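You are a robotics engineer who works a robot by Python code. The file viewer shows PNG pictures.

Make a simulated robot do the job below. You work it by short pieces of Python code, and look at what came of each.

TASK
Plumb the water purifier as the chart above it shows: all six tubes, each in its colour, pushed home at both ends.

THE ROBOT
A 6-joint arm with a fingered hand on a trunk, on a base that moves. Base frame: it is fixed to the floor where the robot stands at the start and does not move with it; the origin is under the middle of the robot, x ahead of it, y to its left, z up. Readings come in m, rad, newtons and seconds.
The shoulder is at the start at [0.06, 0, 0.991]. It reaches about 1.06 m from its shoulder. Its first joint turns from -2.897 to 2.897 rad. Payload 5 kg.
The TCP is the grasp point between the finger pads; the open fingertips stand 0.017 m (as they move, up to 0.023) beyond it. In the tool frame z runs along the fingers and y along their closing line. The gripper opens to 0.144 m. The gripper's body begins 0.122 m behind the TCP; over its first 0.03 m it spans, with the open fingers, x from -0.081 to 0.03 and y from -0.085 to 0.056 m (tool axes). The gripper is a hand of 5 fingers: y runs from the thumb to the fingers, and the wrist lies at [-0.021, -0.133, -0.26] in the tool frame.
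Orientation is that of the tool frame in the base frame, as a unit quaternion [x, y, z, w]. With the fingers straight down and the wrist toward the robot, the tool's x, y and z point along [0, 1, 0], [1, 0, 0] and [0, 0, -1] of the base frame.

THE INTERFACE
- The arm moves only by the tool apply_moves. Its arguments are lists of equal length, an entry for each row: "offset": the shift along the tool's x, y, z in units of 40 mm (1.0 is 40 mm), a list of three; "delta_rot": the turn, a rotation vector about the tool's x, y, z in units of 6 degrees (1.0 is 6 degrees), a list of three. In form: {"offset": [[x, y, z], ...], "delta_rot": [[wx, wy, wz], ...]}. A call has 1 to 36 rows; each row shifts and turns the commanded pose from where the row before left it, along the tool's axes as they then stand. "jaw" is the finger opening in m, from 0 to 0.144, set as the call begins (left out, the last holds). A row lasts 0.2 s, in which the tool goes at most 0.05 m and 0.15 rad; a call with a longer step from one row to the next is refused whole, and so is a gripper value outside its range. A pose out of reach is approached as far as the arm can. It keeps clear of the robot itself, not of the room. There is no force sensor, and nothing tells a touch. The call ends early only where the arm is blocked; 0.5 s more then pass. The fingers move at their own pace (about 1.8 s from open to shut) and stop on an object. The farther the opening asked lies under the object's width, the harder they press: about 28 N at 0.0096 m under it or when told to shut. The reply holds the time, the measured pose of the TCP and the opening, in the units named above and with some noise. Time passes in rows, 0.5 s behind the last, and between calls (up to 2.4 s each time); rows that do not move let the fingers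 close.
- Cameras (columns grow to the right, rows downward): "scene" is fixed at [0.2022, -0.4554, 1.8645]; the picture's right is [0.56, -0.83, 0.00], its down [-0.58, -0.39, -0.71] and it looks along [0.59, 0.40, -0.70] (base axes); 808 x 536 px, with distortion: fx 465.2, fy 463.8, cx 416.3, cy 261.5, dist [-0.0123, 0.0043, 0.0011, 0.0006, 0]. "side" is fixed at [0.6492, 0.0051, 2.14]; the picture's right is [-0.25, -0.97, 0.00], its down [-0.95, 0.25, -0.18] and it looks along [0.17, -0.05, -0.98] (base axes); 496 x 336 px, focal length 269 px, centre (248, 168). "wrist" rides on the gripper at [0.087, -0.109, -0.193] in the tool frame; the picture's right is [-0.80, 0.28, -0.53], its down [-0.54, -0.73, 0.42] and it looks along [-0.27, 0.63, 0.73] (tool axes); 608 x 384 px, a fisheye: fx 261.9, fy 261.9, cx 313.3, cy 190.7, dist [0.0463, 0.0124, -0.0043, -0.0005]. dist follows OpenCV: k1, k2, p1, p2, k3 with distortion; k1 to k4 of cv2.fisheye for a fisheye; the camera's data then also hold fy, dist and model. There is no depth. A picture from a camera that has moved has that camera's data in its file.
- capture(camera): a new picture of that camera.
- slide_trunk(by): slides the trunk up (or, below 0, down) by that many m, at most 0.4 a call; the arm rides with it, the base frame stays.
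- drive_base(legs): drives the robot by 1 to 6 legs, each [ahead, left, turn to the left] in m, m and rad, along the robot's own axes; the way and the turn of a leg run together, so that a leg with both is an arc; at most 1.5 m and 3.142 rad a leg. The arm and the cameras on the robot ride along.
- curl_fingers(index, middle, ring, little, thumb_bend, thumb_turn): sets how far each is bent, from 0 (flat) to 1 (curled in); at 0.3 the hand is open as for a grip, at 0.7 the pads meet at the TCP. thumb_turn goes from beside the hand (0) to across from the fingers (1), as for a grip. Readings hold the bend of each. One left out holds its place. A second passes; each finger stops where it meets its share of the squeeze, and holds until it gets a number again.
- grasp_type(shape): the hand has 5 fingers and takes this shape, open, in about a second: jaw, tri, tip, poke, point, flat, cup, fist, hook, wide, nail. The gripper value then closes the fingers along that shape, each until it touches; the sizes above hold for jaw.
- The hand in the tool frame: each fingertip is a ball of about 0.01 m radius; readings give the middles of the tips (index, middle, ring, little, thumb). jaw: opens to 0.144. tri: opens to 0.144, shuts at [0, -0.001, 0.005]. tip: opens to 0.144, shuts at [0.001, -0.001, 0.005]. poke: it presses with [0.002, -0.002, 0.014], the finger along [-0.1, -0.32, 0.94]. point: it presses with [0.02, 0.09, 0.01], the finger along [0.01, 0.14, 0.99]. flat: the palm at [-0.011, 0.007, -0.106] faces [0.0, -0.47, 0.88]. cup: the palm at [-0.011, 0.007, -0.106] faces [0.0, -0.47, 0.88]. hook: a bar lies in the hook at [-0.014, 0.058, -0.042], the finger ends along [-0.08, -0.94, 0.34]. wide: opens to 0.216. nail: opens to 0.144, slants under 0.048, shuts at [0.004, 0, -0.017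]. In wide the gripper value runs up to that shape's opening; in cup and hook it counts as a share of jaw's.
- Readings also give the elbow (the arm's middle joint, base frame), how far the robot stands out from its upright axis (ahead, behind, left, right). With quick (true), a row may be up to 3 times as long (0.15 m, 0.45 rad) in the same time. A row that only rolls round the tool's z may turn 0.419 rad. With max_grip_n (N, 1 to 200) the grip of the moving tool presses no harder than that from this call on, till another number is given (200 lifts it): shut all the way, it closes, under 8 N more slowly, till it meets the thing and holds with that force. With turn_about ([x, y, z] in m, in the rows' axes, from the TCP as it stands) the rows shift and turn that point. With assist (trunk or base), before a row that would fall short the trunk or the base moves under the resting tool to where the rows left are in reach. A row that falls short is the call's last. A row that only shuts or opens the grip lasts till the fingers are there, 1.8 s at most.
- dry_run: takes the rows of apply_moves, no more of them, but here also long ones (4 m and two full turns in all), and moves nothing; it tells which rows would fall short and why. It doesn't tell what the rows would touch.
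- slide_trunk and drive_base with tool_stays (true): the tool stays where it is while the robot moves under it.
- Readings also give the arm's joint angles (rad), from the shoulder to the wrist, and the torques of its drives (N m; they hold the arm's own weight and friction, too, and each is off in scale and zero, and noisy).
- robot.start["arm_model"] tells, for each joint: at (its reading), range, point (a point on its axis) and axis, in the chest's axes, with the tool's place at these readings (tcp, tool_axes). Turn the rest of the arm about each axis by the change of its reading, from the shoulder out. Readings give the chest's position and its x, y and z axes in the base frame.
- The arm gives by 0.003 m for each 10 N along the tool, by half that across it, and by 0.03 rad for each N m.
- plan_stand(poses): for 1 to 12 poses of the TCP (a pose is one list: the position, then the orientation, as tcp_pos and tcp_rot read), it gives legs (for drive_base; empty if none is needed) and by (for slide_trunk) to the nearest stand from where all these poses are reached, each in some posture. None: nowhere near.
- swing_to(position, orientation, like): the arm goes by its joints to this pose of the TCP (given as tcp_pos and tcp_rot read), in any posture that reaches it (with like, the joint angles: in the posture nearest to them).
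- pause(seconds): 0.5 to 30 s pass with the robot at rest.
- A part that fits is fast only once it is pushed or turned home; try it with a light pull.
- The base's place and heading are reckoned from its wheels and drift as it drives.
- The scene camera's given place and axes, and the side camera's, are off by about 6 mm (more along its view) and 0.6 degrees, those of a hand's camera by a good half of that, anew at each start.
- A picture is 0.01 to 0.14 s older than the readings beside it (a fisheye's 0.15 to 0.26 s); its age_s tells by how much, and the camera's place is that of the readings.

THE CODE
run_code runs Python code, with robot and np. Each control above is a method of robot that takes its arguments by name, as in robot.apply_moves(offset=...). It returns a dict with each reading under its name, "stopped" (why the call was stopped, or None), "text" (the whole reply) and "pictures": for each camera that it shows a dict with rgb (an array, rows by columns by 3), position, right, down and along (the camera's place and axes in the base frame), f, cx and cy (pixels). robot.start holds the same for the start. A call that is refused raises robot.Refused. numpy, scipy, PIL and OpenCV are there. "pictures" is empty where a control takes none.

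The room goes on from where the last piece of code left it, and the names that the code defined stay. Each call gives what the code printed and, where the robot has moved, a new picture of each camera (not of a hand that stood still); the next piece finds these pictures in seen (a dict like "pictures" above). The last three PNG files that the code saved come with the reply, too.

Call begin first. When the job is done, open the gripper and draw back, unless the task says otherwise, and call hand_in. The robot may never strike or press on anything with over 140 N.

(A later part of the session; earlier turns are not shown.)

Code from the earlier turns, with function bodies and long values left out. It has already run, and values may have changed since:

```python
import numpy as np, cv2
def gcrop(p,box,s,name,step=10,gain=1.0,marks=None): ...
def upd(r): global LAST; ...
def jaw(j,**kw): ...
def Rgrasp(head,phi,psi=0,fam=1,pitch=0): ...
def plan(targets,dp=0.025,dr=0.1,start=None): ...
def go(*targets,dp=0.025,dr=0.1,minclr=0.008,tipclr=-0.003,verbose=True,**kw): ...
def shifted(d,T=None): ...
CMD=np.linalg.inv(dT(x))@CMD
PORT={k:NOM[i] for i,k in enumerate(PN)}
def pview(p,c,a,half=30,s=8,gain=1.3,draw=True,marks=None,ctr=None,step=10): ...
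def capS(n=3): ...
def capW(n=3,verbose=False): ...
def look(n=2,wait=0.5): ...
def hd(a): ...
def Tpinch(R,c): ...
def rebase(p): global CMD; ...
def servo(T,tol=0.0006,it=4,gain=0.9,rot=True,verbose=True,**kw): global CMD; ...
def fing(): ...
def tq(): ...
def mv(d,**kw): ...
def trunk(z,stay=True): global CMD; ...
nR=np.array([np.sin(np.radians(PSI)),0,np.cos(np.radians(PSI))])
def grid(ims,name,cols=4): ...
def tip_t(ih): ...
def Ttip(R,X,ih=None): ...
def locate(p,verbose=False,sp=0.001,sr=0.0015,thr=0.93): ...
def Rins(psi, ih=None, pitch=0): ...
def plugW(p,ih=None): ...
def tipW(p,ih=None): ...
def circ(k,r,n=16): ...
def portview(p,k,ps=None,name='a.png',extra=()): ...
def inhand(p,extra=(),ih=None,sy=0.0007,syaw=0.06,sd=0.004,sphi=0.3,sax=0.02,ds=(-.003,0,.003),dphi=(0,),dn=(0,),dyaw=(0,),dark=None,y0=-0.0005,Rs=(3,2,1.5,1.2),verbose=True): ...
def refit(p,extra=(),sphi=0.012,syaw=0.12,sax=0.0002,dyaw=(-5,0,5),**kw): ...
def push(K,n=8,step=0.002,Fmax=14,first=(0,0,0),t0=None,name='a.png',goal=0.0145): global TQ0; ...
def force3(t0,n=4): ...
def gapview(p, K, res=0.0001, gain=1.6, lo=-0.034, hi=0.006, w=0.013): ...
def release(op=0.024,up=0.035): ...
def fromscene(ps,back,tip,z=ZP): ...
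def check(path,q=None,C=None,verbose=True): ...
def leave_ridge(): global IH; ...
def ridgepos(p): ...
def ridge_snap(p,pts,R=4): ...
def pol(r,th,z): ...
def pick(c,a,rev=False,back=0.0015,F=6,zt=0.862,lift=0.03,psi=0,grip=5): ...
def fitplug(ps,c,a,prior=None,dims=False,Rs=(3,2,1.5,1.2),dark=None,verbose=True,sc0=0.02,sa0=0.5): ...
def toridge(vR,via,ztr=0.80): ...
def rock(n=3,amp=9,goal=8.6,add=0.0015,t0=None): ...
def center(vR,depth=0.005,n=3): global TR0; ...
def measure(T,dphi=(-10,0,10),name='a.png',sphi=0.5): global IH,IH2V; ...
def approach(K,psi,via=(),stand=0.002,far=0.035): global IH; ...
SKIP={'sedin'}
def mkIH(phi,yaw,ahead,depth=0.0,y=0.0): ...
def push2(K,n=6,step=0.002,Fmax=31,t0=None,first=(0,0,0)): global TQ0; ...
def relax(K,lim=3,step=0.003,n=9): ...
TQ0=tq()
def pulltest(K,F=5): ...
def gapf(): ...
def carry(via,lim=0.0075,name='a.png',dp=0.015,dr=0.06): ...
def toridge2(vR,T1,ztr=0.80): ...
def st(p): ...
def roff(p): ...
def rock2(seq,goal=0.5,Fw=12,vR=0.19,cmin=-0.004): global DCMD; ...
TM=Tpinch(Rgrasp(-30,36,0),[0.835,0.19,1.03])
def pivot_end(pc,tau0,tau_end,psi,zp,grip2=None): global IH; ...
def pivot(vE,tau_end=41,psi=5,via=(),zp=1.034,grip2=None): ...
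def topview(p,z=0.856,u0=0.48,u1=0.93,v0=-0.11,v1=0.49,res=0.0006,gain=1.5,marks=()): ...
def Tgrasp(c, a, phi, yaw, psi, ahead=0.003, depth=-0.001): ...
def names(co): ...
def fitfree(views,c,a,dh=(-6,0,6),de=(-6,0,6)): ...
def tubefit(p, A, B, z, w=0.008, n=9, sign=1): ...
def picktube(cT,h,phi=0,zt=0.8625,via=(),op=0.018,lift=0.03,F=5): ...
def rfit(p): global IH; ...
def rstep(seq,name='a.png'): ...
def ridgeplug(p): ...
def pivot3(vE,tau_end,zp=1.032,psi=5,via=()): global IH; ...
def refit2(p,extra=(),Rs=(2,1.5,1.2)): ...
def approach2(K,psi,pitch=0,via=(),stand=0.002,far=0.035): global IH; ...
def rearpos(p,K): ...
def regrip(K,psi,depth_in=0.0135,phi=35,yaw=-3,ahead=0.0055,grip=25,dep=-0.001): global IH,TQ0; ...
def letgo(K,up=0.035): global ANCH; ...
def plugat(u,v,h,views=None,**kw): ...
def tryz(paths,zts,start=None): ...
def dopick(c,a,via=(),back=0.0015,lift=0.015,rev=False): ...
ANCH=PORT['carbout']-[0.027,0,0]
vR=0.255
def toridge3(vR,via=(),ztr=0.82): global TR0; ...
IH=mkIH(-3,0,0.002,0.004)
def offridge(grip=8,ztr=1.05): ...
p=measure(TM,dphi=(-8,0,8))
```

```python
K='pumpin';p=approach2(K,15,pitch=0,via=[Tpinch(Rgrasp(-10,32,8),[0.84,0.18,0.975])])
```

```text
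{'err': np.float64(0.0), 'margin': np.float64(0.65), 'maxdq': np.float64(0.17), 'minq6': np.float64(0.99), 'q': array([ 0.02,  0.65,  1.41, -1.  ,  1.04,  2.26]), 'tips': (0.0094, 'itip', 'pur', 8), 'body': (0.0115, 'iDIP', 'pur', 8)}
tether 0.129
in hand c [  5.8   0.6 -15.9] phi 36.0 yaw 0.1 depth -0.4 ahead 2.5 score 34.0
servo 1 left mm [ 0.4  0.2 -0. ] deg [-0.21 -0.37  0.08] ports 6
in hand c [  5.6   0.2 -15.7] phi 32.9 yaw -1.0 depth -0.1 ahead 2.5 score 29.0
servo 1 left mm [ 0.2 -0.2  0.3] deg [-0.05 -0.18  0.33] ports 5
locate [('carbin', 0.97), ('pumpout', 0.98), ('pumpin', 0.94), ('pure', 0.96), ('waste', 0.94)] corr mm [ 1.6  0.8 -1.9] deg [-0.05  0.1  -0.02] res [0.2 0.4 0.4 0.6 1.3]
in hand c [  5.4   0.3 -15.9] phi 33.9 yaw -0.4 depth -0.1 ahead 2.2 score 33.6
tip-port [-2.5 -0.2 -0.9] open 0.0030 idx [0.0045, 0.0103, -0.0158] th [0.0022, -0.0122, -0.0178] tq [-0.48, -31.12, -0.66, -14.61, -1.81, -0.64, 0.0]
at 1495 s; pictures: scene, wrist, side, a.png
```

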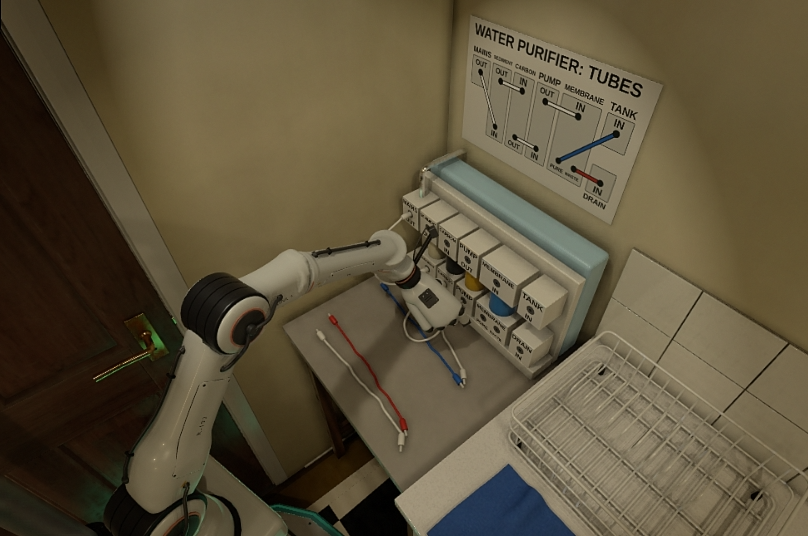

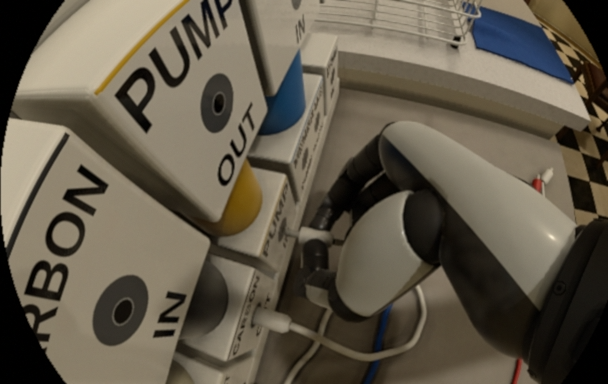

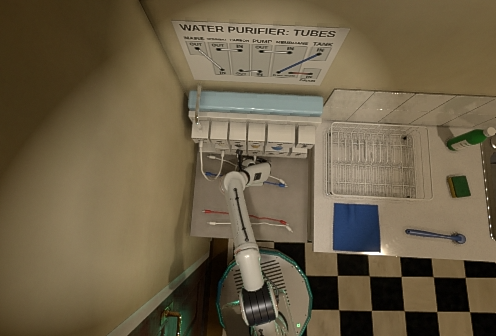

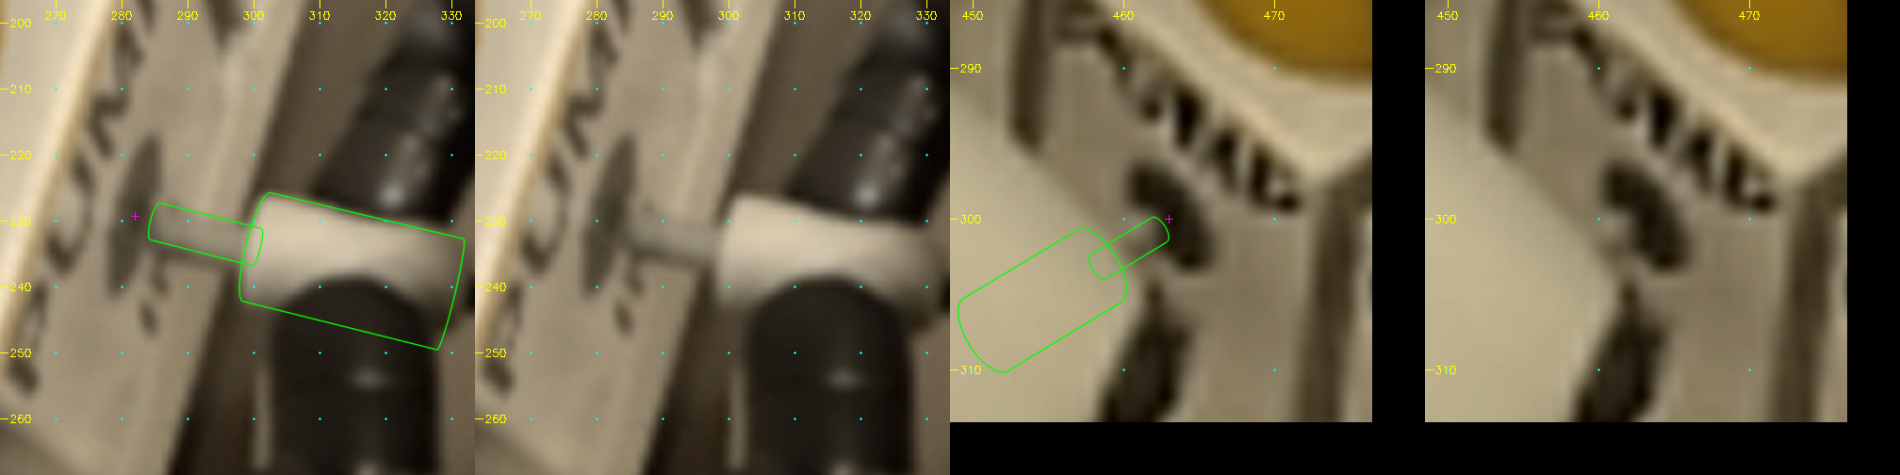

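```python
rebase(p);p=push2(K,n=3,step=0.002,Fmax=5,first=(0,0,0.0007));jaw(0.0,max_grip_n=18);upd(robot.pause(seconds=0.5));print(fing())
p=push2(K,n=6,step=0.002,Fmax=14,t0=1);print(force3(TQ0,2));grid([pview(p,*plugW(p),30,6,gain=1.5)],'b.png')
```

```text
0 [ 0.6  0.6 -0.9] F 0.1 open 0.003 x 0.0045 0.0022
1 [ 2.7 -0.4 -0.7] F 2.2 open 0.0036 x 0.0045 0.0033
2 [ 3.6 -0.5  0.2] F 3.4 open 0.0036 x 0.0045 0.0033
open 0.0025 idx [0.0046, 0.0113, -0.0161] th [0.0028, -0.0115, -0.0177] tq [0.26, -32.53, -0.9, -15.82, -2.07, -1.24, -0.04]
0 [ 4.8 -0.3  0.2] F 5.7 open 0.0027 x 0.0046 0.0023
1 [ 7.  -0.5  0.8] F 4.7 open 0.0027 x 0.0046 0.0023
2 [ 7.1 -1.1 -0.4] F 10.6 open 0.0025 x 0.0069 0.0034
3 [ 8.6 -1.1 -0.4] F 14.8 open 0.0027 x 0.0069 0.0015
(array([-8.7,  0.3, -1.9]), array([0.5, 0.3, 0.5]))
at 1505 s; pictures: scene, wrist, side, a.png, b.png
```

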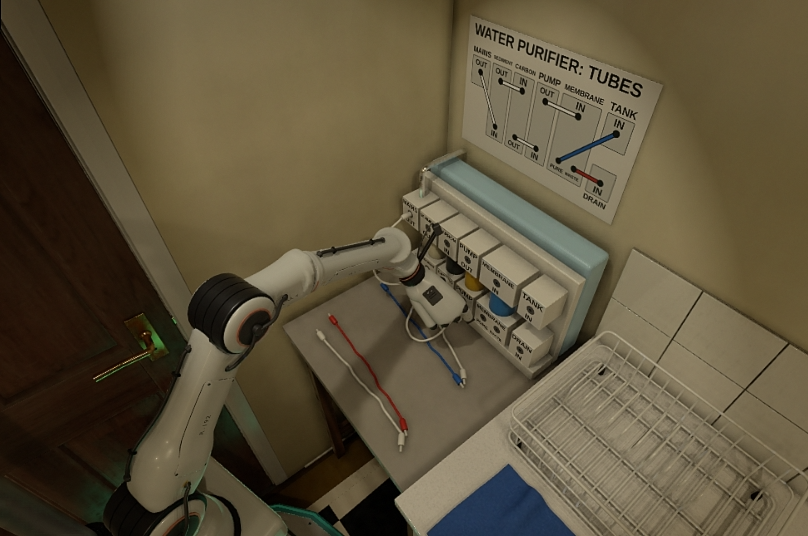

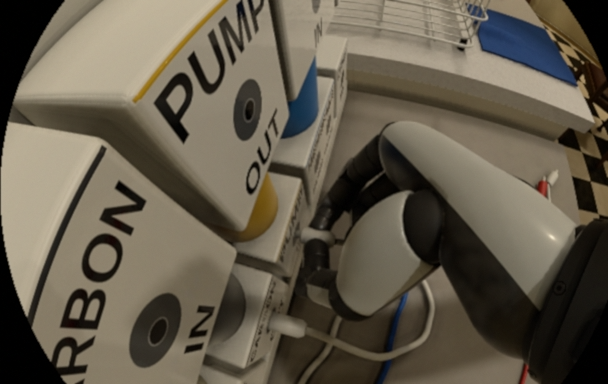

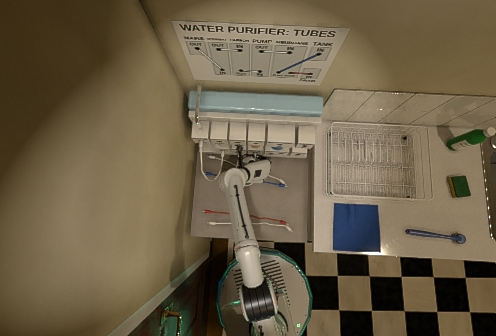

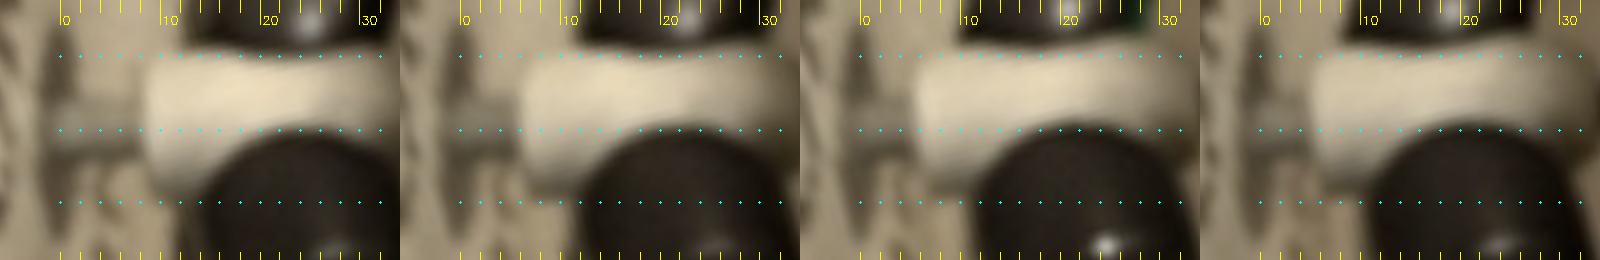

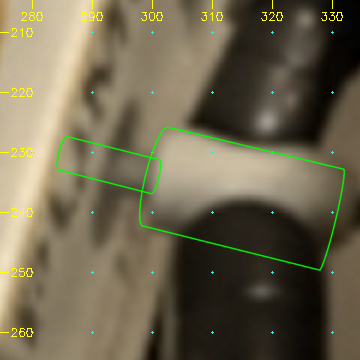

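```python
p=push2(K,n=6,step=0.002,Fmax=27,t0=1,first=(0,0.0007,0));print(force3(TQ0,2),fing())
```

```text
0 [11.4 -0.2  0.9] F 12.3 open 0.0026 x 0.005 0.0015
1 [14.5 -0.6 -0.4] F 10.7 open 0.0028 x 0.005 0.0015
2 [15.6 -0.1  0.1] F 13.1 open 0.0029 x 0.005 0.0015
3 [15.7 -0.1  0.1] F 13.0 open 0.0029 x 0.005 0.0015
4 [16.7 -0.5 -0.3] F 17.7 open 0.0029 x 0.005 0.0015
5 [17.9 -0.3 -0.1] F 19.4 open 0.0033 x 0.0051 0.0021
(array([-19.6,   1.2,  -1.1]), array([0.5, 0.3, 0.5])) open 0.0033 idx [0.0051, 0.0112, -0.0171] th [0.0021, -0.0124, -0.0192] tq [3.25, -35.62, -1.55, -21.82, -4.08, -4.17, 0.32]
at 1511 s; pictures: scene, wrist, side, a.png
```

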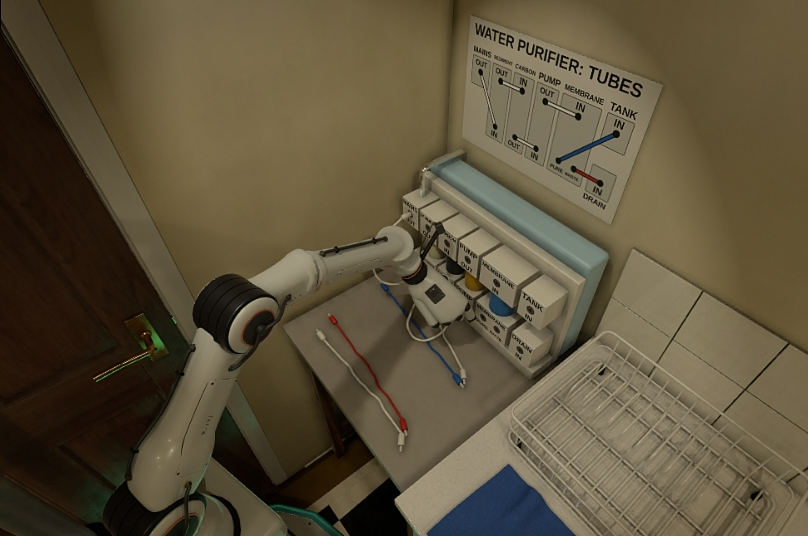

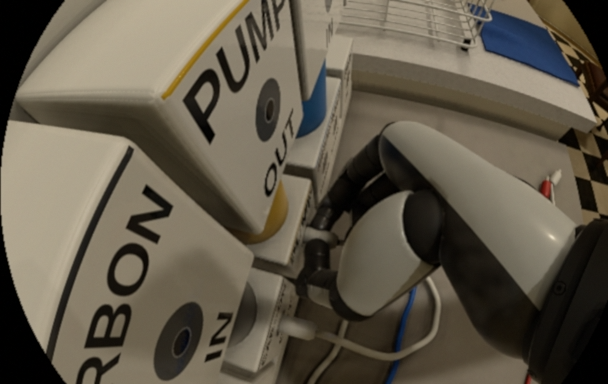

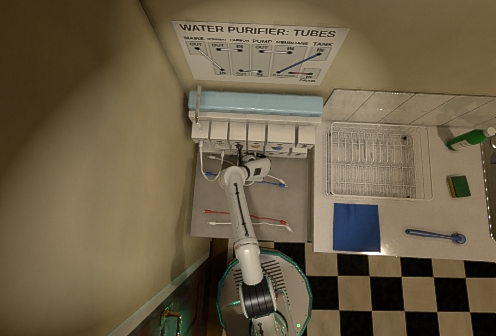

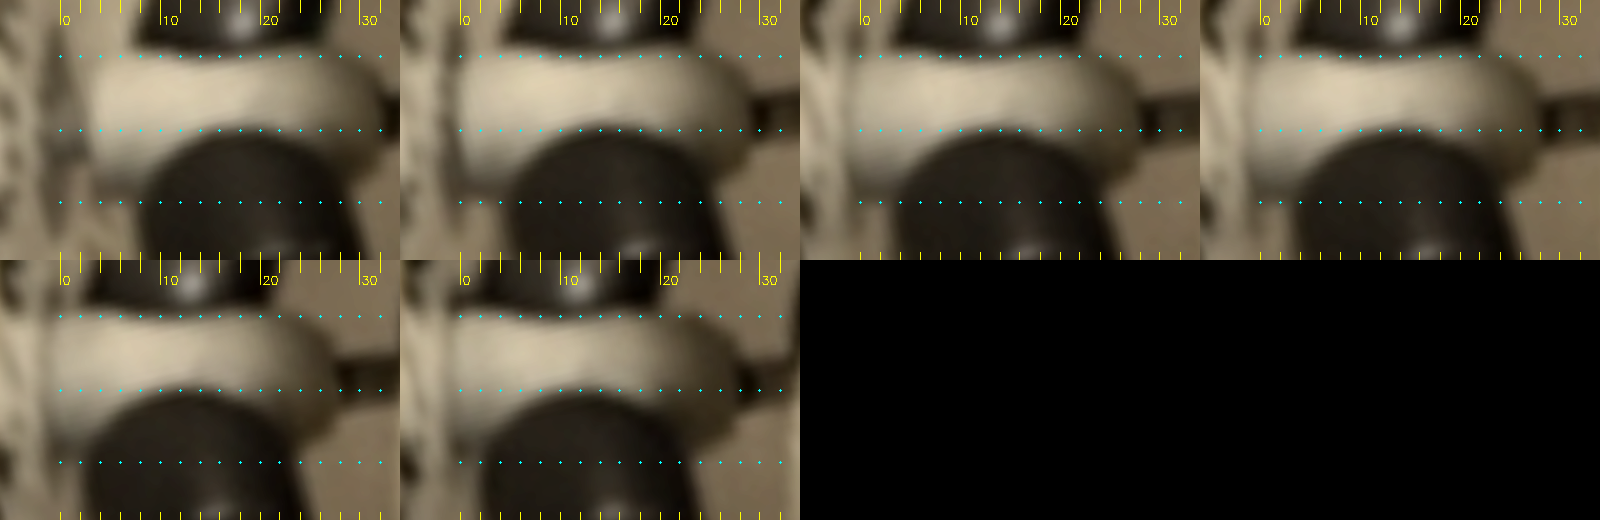

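```python
SKIP.add(K);p=regrip(K,15);p=push2(K,n=8,step=0.003,t0=1,Fmax=24);print(force3(TQ0,2));p,ims=letgo(K);grid(ims,'b.png')
go(Tpinch(Rgrasp(0,30,10),[0.84,0.18,1.06]),Tpinch(Rgrasp(20,25,0),[0.80,0.26,1.22]),dp=0.02,dr=0.08,verbose=False);p=look(3);rebase(p);ps=capS(6);grid([topview(ps)],'c.png')
```

```text
13.7 7.0 0.7 
servo 1 left mm [-0.2  0.6  0. ] deg [-0.29 -0.35  0.17] ports 2
open 0.0067 idx [0.0044, 0.0109, -0.0158] th [0.0031, -0.0166, -0.0196] tq [-1.25, -32.13, -0.8, -14.63, -1.83, -0.64, -0.07] (array([1.1, 0.5, 0.9]), array([0.5, 0.3, 0.5]))
0 [14.7 -0.7 -0.2] F 4.0 open 0.007 x 0.0057 0.0031
1 [15.8 -0.6 -1.1] F 13.1 open 0.0076 x 0.0057 0.0019
2 [15.5 -3.4 -3.9] F 26.5 open 0.008 x 0.0121 0.0006
(array([-23.5,  -1.8,  -2.9]), array([0.5, 0.3, 0.5]))
17.6 11.0 4.2 0.8 -4.1 -7.8 (array([10.2, -2.7, -2.8]), array([0.5, 0.3, 0.5]))
at 1544 s; pictures: scene, wrist, side, a.png, b.png, c.png
```

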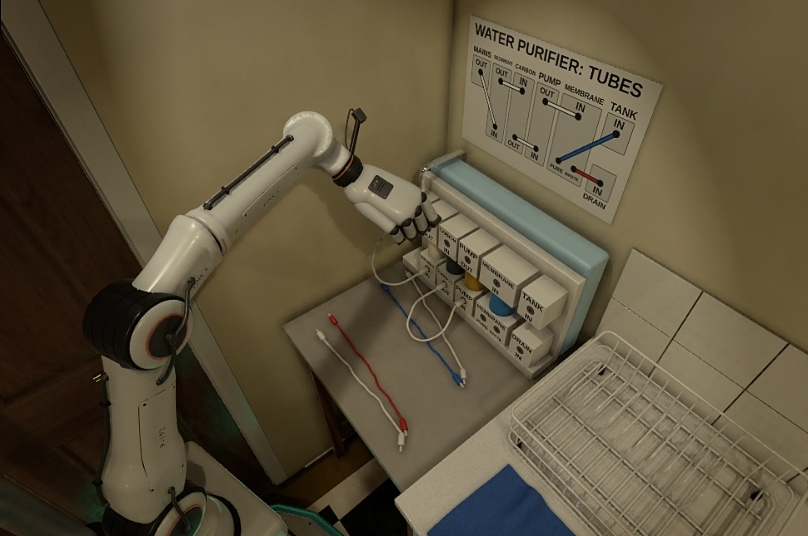

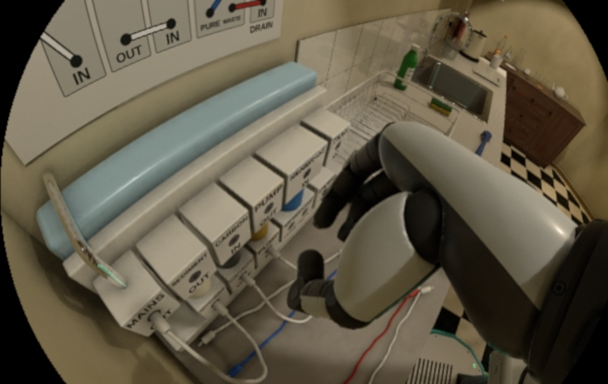

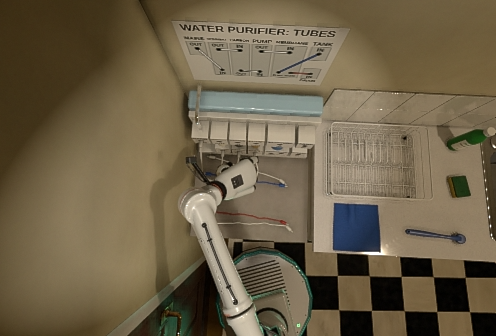

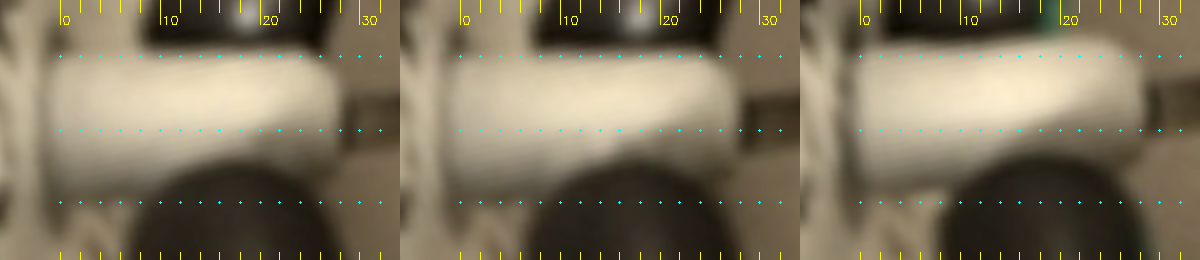

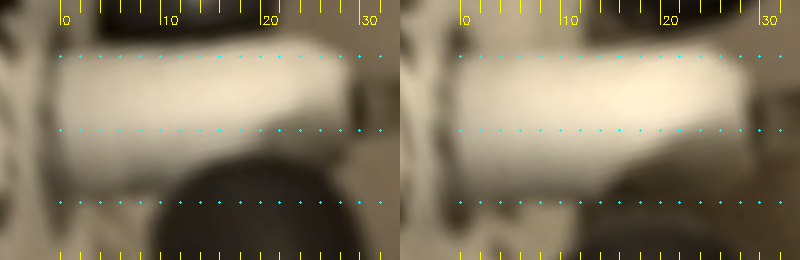

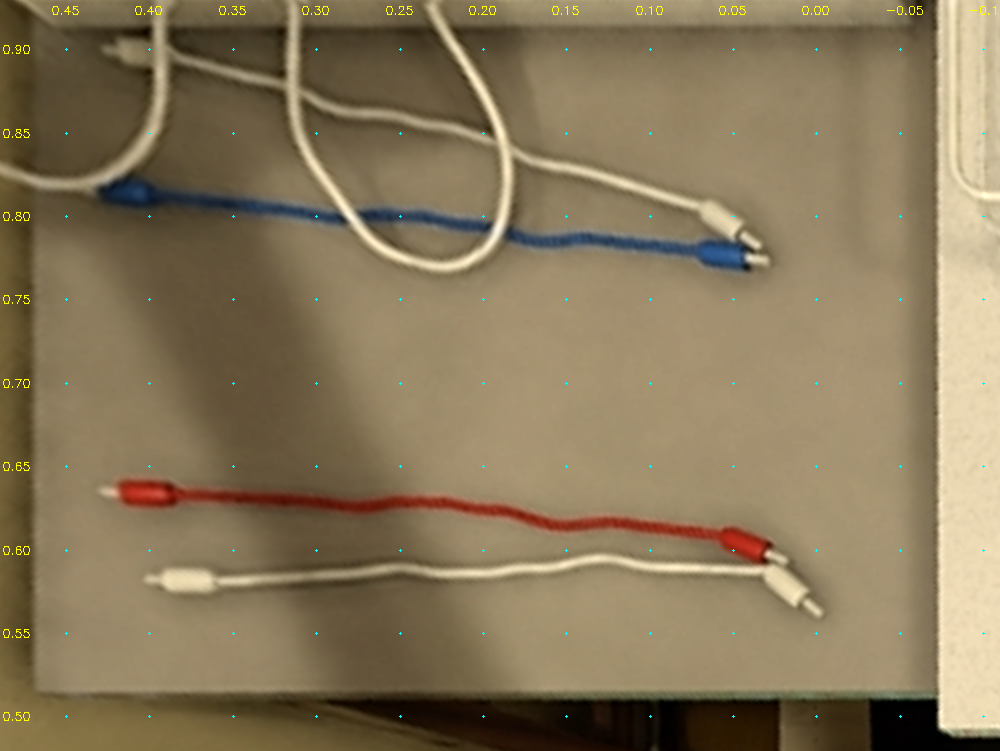

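```python
def goto_plug(K,psi,via=(),phi=35,yaw=-3,ahead=0.0055,grip=20):
    global IH,TQ0
    IH=mkIH(phi,yaw,ahead,-0.001,0.0);T=Ttip(Rins(psi),PORT[K]+[0.0135,0,0]);z=T[:3,2];n=np.array([0,z[1],z[2]]);n/=np.linalg.norm(n)
    Ta=shifted(-n*0.035+[-0.014,0,0],T);go(*via,Ta,dp=0.02,dr=0.08,verbose=False,jaw=0.024,max_grip_n=10,minclr=0.004);p=look(2);rebase(p)
    go(shifted(-n*0.016+[-0.003,0,0],T),T,dp=0.006,dr=0.03,minclr=0.0,tipclr=0.0,verbose=False);p=servo(T,it=3,minclr=-0.002,tipclr=-0.002);p=capW(3);im1=gapview(p,K)
    TQ0=tq();jaw(0.0,max_grip_n=grip);p=look(2,1.2);print(fing(),force3(TQ0,2));grid([im1,gapview(p,K)],'b.png');return p
p=goto_plug(K,15,via=[Tpinch(Rgrasp(0,32,12),[0.84,0.18,1.06])]);p=push2(K,n=7,step=0.0018,t0=1,Fmax=19)
```

```text
servo 2 left mm [0.1 0.2 0.5] deg [ 0.   -0.11  0.37] ports 3
open 0.0085 idx [0.0049, 0.0137, -0.0162] th [0.0032, -0.0167, -0.0187] tq [-0.58, -33.15, -0.57, -15.3, -2.06, -0.58, 0.1] (array([ 0. ,  0.4, -2.2]), array([0.5, 0.3, 0.5]))
0 [14.   0.2 -1.1] F 5.5 open 0.0087 x 0.0049 0.0032
1 [14.7 -0.2 -1.4] F 10.1 open 0.0087 x 0.0049 0.0032
2 [15.5 -0.3 -1.6] F 12.6 open 0.0092 x 0.005 0.0033
3 [15.7 -0.  -1.8] F 14.5 open 0.0093 x 0.005 0.0025
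4 [16.   0.1 -1.7] F 15.6 open 0.0094 x 0.005 0.0025
5 [17.8 -0.3 -1.7] F 18.3 open 0.0098 x 0.005 0.0016
6 [19.  -0.3 -2. ] F 20.9 open 0.0099 x 0.005 -0.0003
at 1563 s; pictures: scene, wrist, side, b.png, a.png
```

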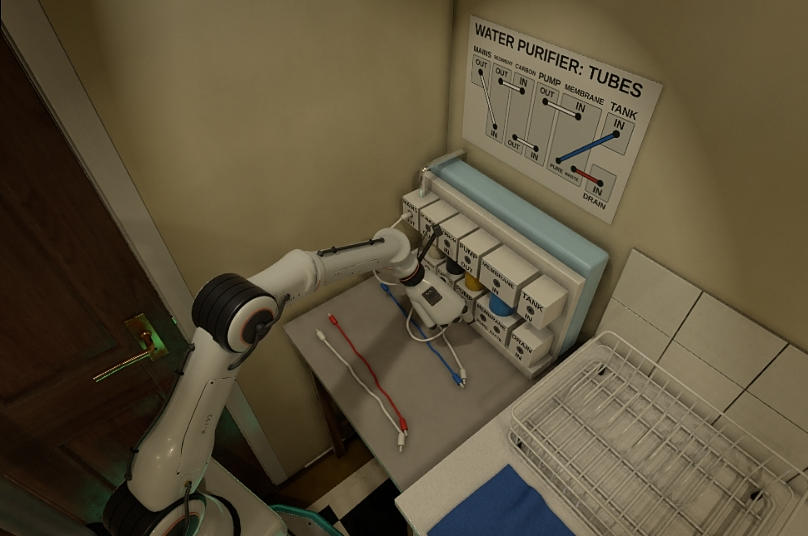

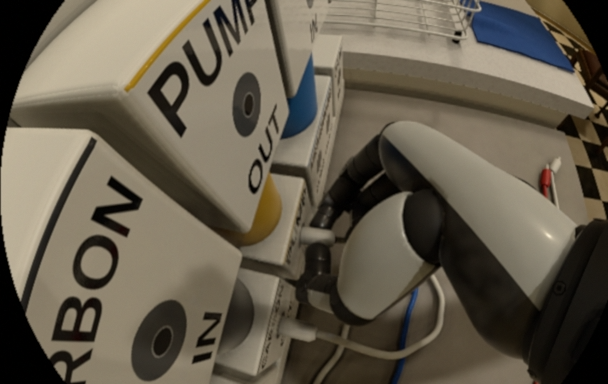

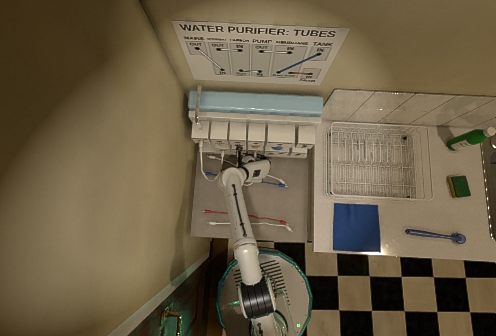

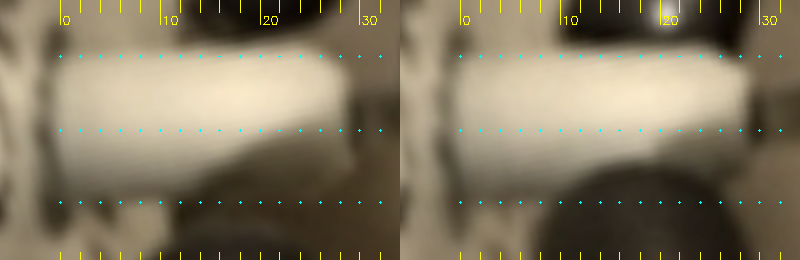

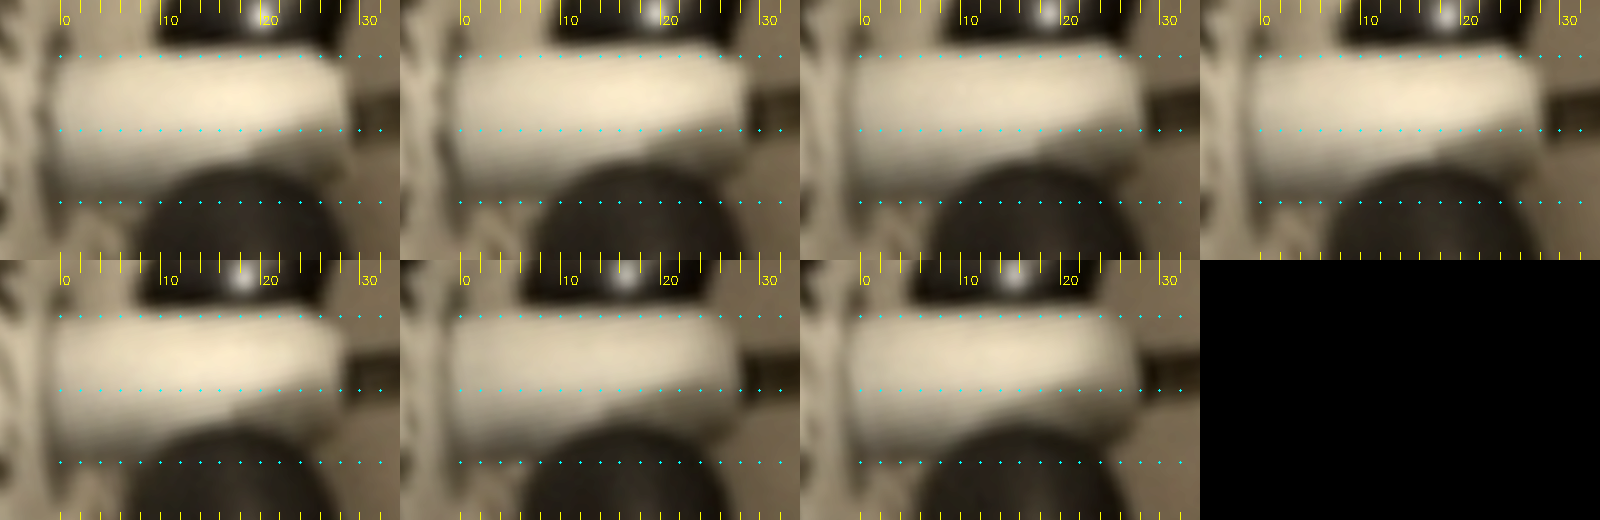

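```python
def letgo(K,up=0.035):
    global ANCH
    p=relax(K,lim=4);im=gapview(p,K);jaw(0.024,max_grip_n=10);p=look(3,1.0);rebase(p);im2=gapview(p,K);SKIP.add(K);ANCH=None
    z=CMD[:3,2];n=np.array([0,z[1],z[2]]);n/=np.linalg.norm(n)
    mv(-n*up*0.55+[-0.004,0,0],dp=0.006,minclr=-0.003,tipclr=-0.003);mv(-n*up*0.45+[-0.012,0,0],dp=0.012,minclr=0.0,tipclr=0.0);return p,[im,im2]
p,ims=letgo(K);grid(ims+[gapview(p,'carbout')],'b.png')
go(Tpinch(Rgrasp(0,30,10),[0.83,0.17,1.04]),Tpinch(Rgrasp(50,10,0),[0.76,0.12,1.05]),dp=0.02,dr=0.08,verbose=False);p=look(3);rebase(p)
grid([topview(p,u0=0.70,v0=-0.04,v1=0.30,res=0.0004)],'a.png')
```

```text
15.1 6.3
at 1574 s; pictures: scene, wrist, side, b.png, a.png
```

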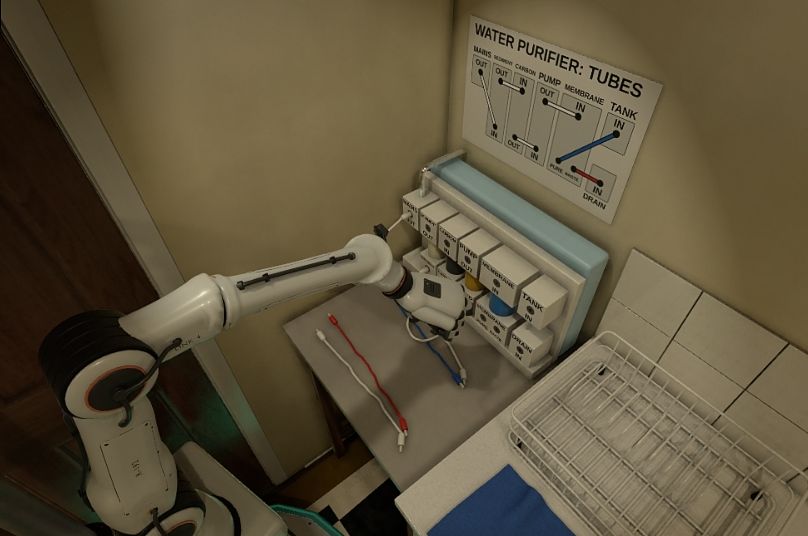

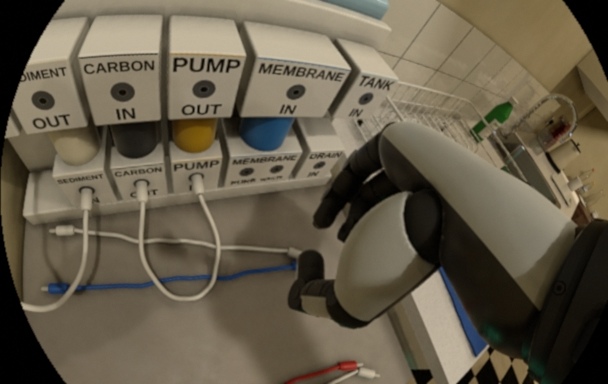

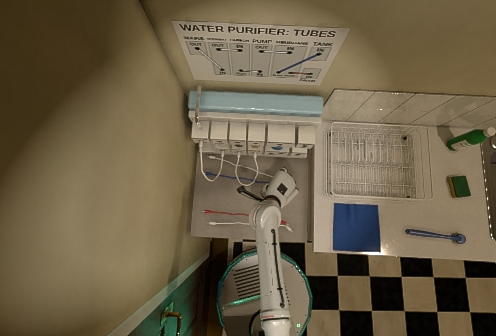

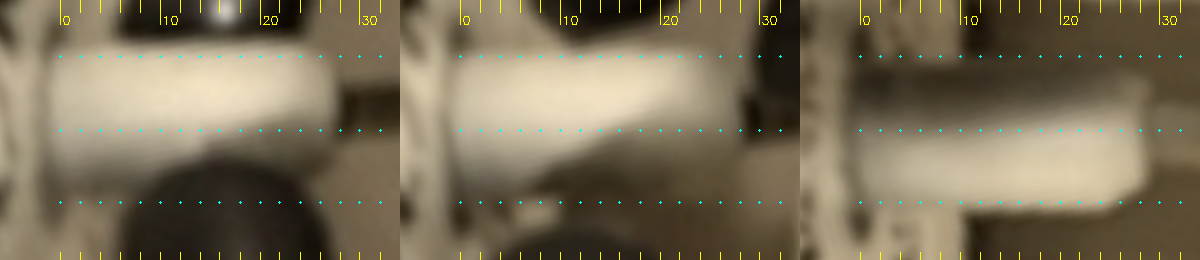

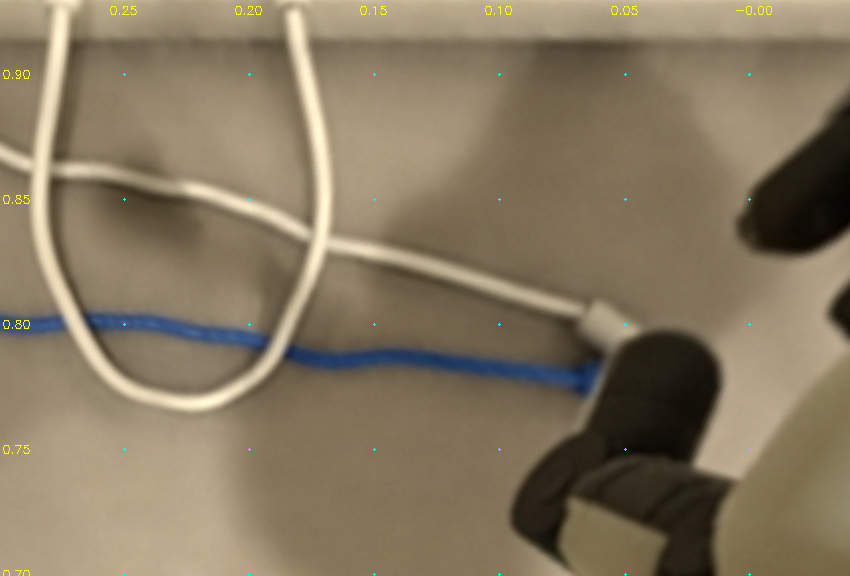

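```python
ps=capS(5)
m1,e1=tubefit(p,(0.779,0.085),(0.785,0.125),0.8533,sign=-1);m2,e2=tubefit(ps,(0.779,0.085),(0.785,0.125),0.8533,sign=-1);print(m1,hd(e1),m2,hd(e2))
cT=(m1+m2)/2;cT=cT+e1*(0.100-cT[1]);hT=hd(e1+e2);Tg=Tpinch(Rgrasp(hT,0),np.r_[cT[:2],0.862])
via=[Tpinch(Rgrasp(hT,0),[0.775,0.095,0.90]),Tpinch(Rgrasp(88,0),[0.73,0.06,0.905]),Tpinch(Rgrasp(95,0),[0.685,0.035,0.905]),Tpinch(Rgrasp(95,0),[0.684,0.045,0.88]),Tpinch(Rgrasp(95,0),[0.683,0.058,0.866])]
tryz([shifted([0,0,0.08],Tg),Tg]+via,(1.05,0.95,0.88))
```

```text
[0.78354497 0.10476825 0.8533    ] 81.94167896361546 [0.78399553 0.10470067 0.8533    ] 83.14169942351417
1.05 slide err 0.0000 {'err': 0.0, 'margin': 0.35, 'maxdq': 0.2, 'minq6': 0.21, 'q': array([ 0.48,  0.2 ,  2.22,  0.96,  0.21, -1.27]), 'tips': (0.0017, 'itip', 'table', 15), 'body': (0.0087, 'iDIP', 'table', 15)}
0.95 slide err 0.0000 {'err': 0.0, 'margin': 0.43, 'maxdq': 0.12, 'minq6': 0.45, 'q': array([ 0.48,  0.02,  2.14,  0.31,  0.45, -0.73]), 'tips': (0.0017, 'itip', 'table', 15), 'body': (0.0087, 'iDIP', 'table', 15)}
0.88 slide err 0.0000 {'err': 0.0, 'margin': 0.53, 'maxdq': 0.1, 'minq6': 0.64, 'q': array([ 0.48, -0.06,  2.04,  0.14,  0.64, -0.64]), 'tips': (0.0017, 'itip', 'table', 15), 'body': (0.0087, 'iDIP', 'table', 15)}
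at 1574 s; pictures: none, as the robot has not moved
```

```python
trunk(0.95);p=look(1);rebase(p);p=picktube(cT,hT,via=[shifted([0,0,0.08],Tg)],zt=0.862,lift=0.02,op=0.016)
```

```text
trunk 0.9544 [0.761 0.118 1.034] [0.176, 0.061, 0.0, 1.653, -0.747, 1.063, 0.796]
servo 1 left mm [-1.1  0.5 -0.9] deg [-0.09 -0.05 -0.05] ports 2
down 5 F 6.5 seen [ 0.7 -0.4 -0.1]
shut open 0.0007 idx [0.0046, 0.0119, -0.0158] th [0.0028, -0.0088, -0.0176] tq [-0.04, -21.18, -0.96, -12.56, -0.17, -1.14, -0.1]
held? open 0.0002 idx [0.0053, 0.0103, -0.0163] th [0.0028, -0.0088, -0.0176] tq [-0.52, -25.13, -1.19, -16.04, -0.12, -2.11, -0.01]
at 1595 s; pictures: scene, wrist, side, a.png
```

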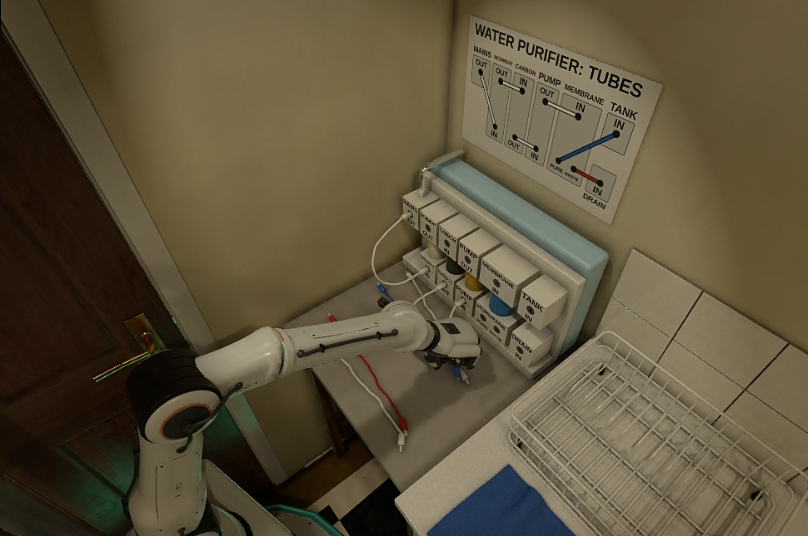

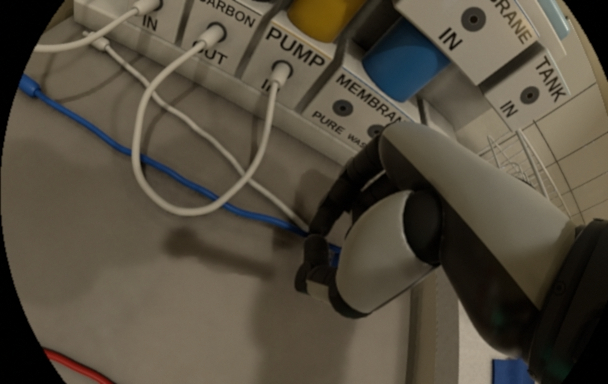

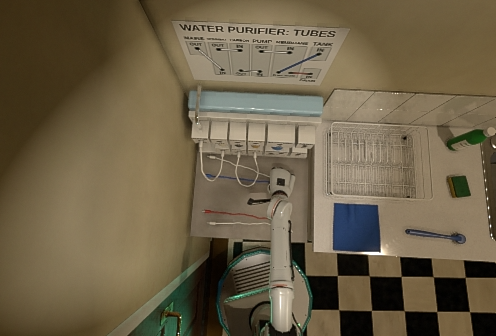

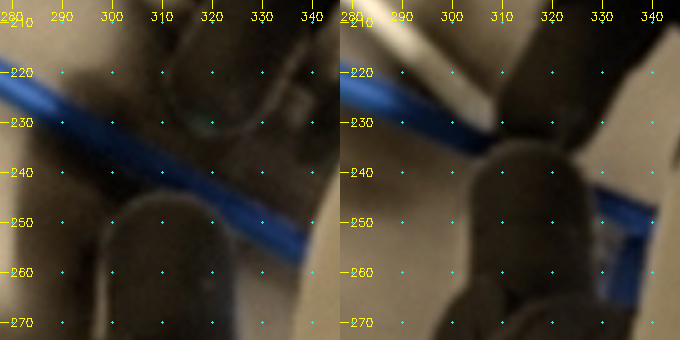

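```python
go(*via[1:3],dp=0.012,dr=0.05,verbose=False);p=look(1);rebase(p);go(*via[3:],dp=0.005,verbose=False,minclr=0.003);p=look(1);rebase(p);im0=gcrop(p,(250,190,370,300),4,None,gain=1.8,step=0)
mv([0,0,-0.002]);jaw(0.024,max_grip_n=10);upd(robot.pause(seconds=0.7));mv([0,0,0.05],dp=0.012)
go(Tpinch(Rgrasp(30,10,0),[0.70,0.16,1.05]),dp=0.025,dr=0.1,verbose=False);p=look(2);rebase(p);ps=capS(6);grid([topview(ps)],'a.png')
```

```text
at 1610 s; pictures: scene, wrist, side, a.png
```

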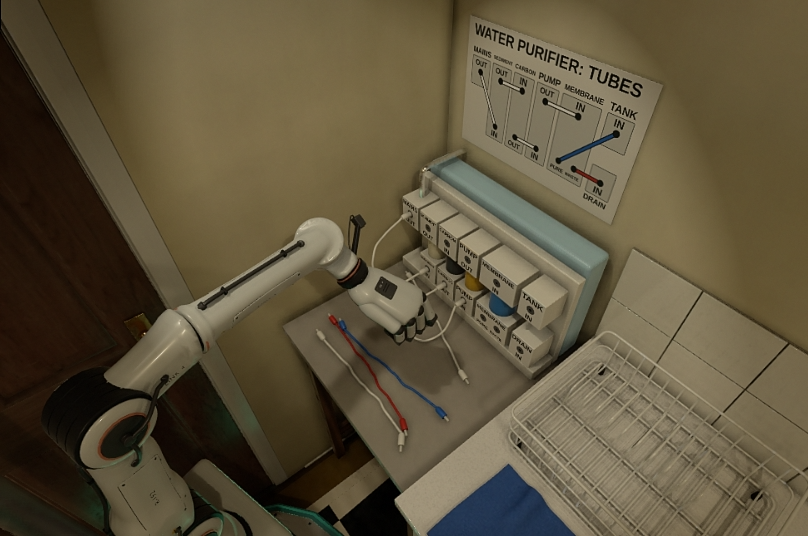

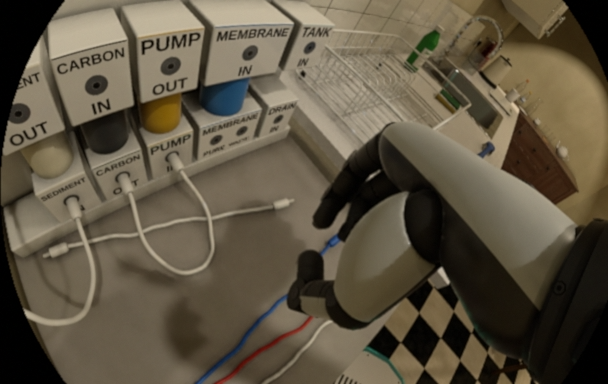

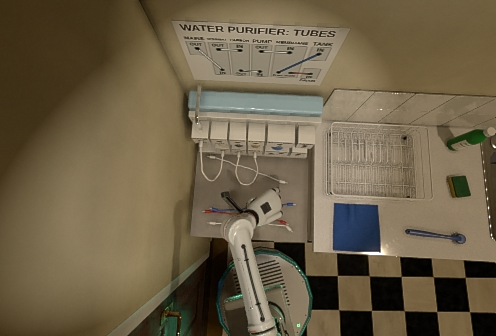

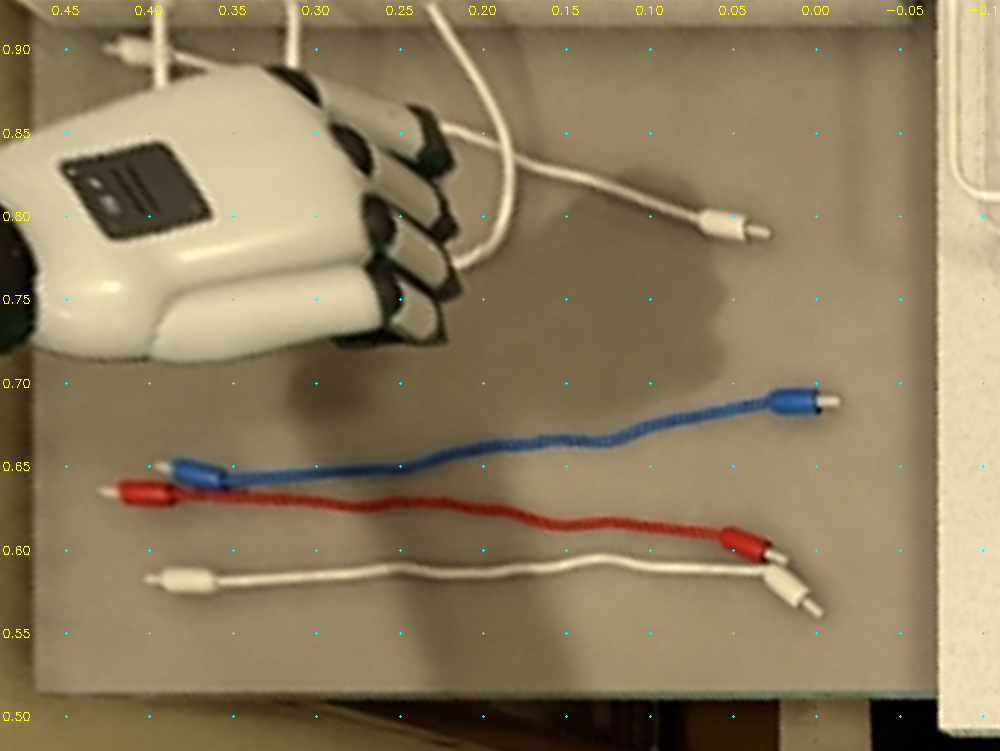

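```python
m1,e1=tubefit(p,(0.806,0.085),(0.818,0.125),0.8533);m2,e2=tubefit(ps,(0.806,0.085),(0.818,0.125),0.8533);print(m1,hd(e1),m2,hd(e2))
cT=(m1+m2)/2;cT=cT+e1*(0.098-cT[1]);hT=hd(e1+e2);Tg=Tpinch(Rgrasp(hT,0),np.r_[cT[:2],0.862])
via=[Tpinch(Rgrasp(78,0),[0.77,0.09,0.89]),Tpinch(Rgrasp(84,0),[0.73,0.088,0.895]),Tpinch(Rgrasp(88,0),[0.705,0.088,0.895]),Tpinch(Rgrasp(88,0),[0.705,0.098,0.878]),Tpinch(Rgrasp(88,0),[0.705,0.108,0.866])]
pre=[Tpinch(Rgrasp(60,0),[0.78,0.09,1.0]),shifted([0,0,0.08],Tg)];r=check(plan(pre+[Tg]+via))
p=picktube(cT,hT,via=pre,zt=0.862,lift=0.012,op=0.016)
```

```text
[0.81249984 0.10485005 0.8533    ] 69.6945603716739 [0.81199887 0.10500034 0.8533    ] 69.29351298568561
{'err': np.float64(0.0), 'margin': np.float64(0.46), 'maxdq': np.float64(0.2), 'minq6': np.float64(0.39), 'q': array([ 0.32,  0.06,  2.1 , -0.15,  0.39, -0.03]), 'tips': (0.0017, 'itip', 'table', 12), 'body': (0.0087, 'iDIP', 'table', 12)}
servo 1 left mm [-0.6 -0.4 -0. ] deg [-0.17 -0.25 -0.18] ports 3
down 5 F 9.0 seen [ 0.5  0.3 -0.6]
shut open 0.0003 idx [0.0048, 0.0091, -0.0176] th [0.0036, -0.0111, -0.0184] tq [-1.0, -21.08, -1.24, -11.35, -0.27, -0.82, -0.09]
held? open 0.0000 idx [0.0052, 0.009, -0.0155] th [0.0031, -0.0114, -0.0175] tq [-0.7, -26.49, -1.31, -16.01, -0.69, -1.86, 0.16]
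at 1628 s; pictures: scene, wrist, side, a.png
```

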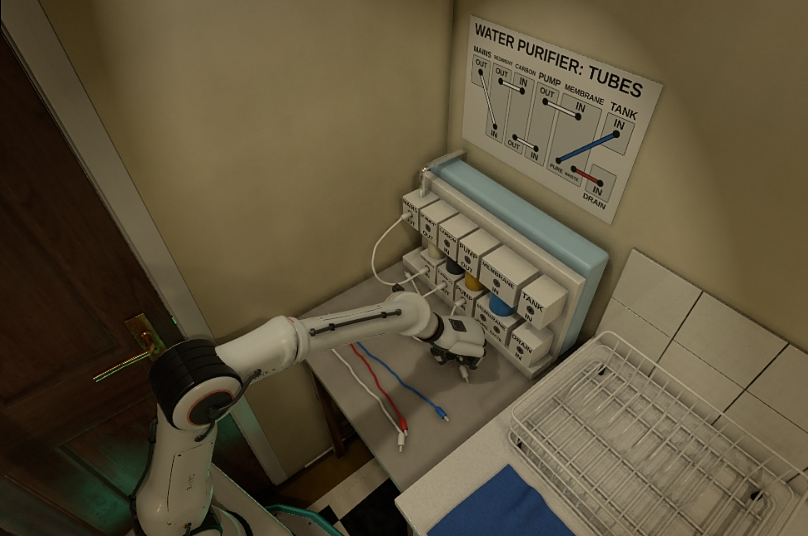

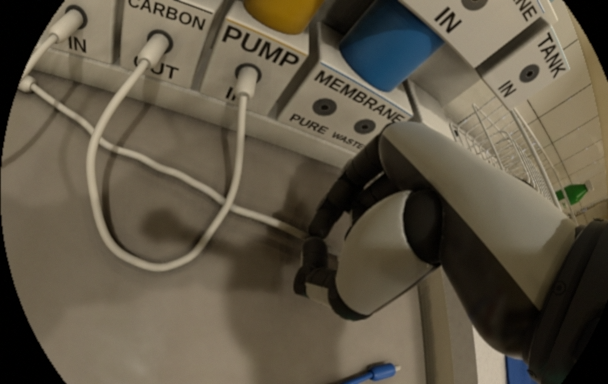

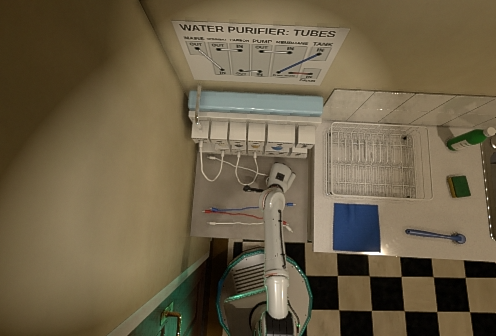

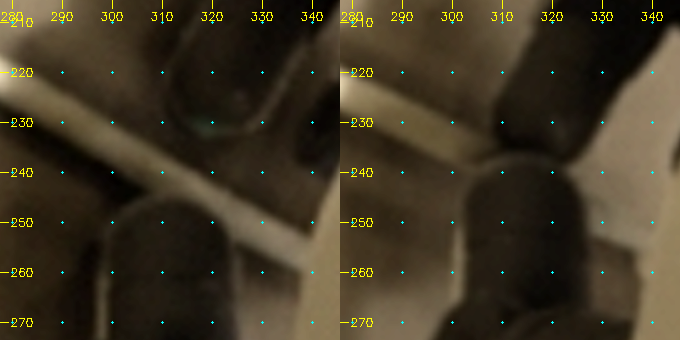

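```python
go(*via[:3],dp=0.012,dr=0.05,verbose=False);p=look(1);rebase(p);go(*via[3:],dp=0.005,verbose=False,minclr=0.003)
mv([0,0,-0.002]);jaw(0.018,max_grip_n=10);upd(robot.pause(seconds=0.7));mv([0,0,0.05],dp=0.012)
go(Tpinch(Rgrasp(40,10,0),[0.72,0.17,1.08]),Tpinch(Rgrasp(10,15,0),[0.76,0.22,1.18]),dp=0.025,dr=0.1,verbose=False);p=look(2);rebase(p);ps=capS(6);grid([topview(ps)],'a.png')
```

```text
at 1642 s; pictures: scene, wrist, side, a.png
```

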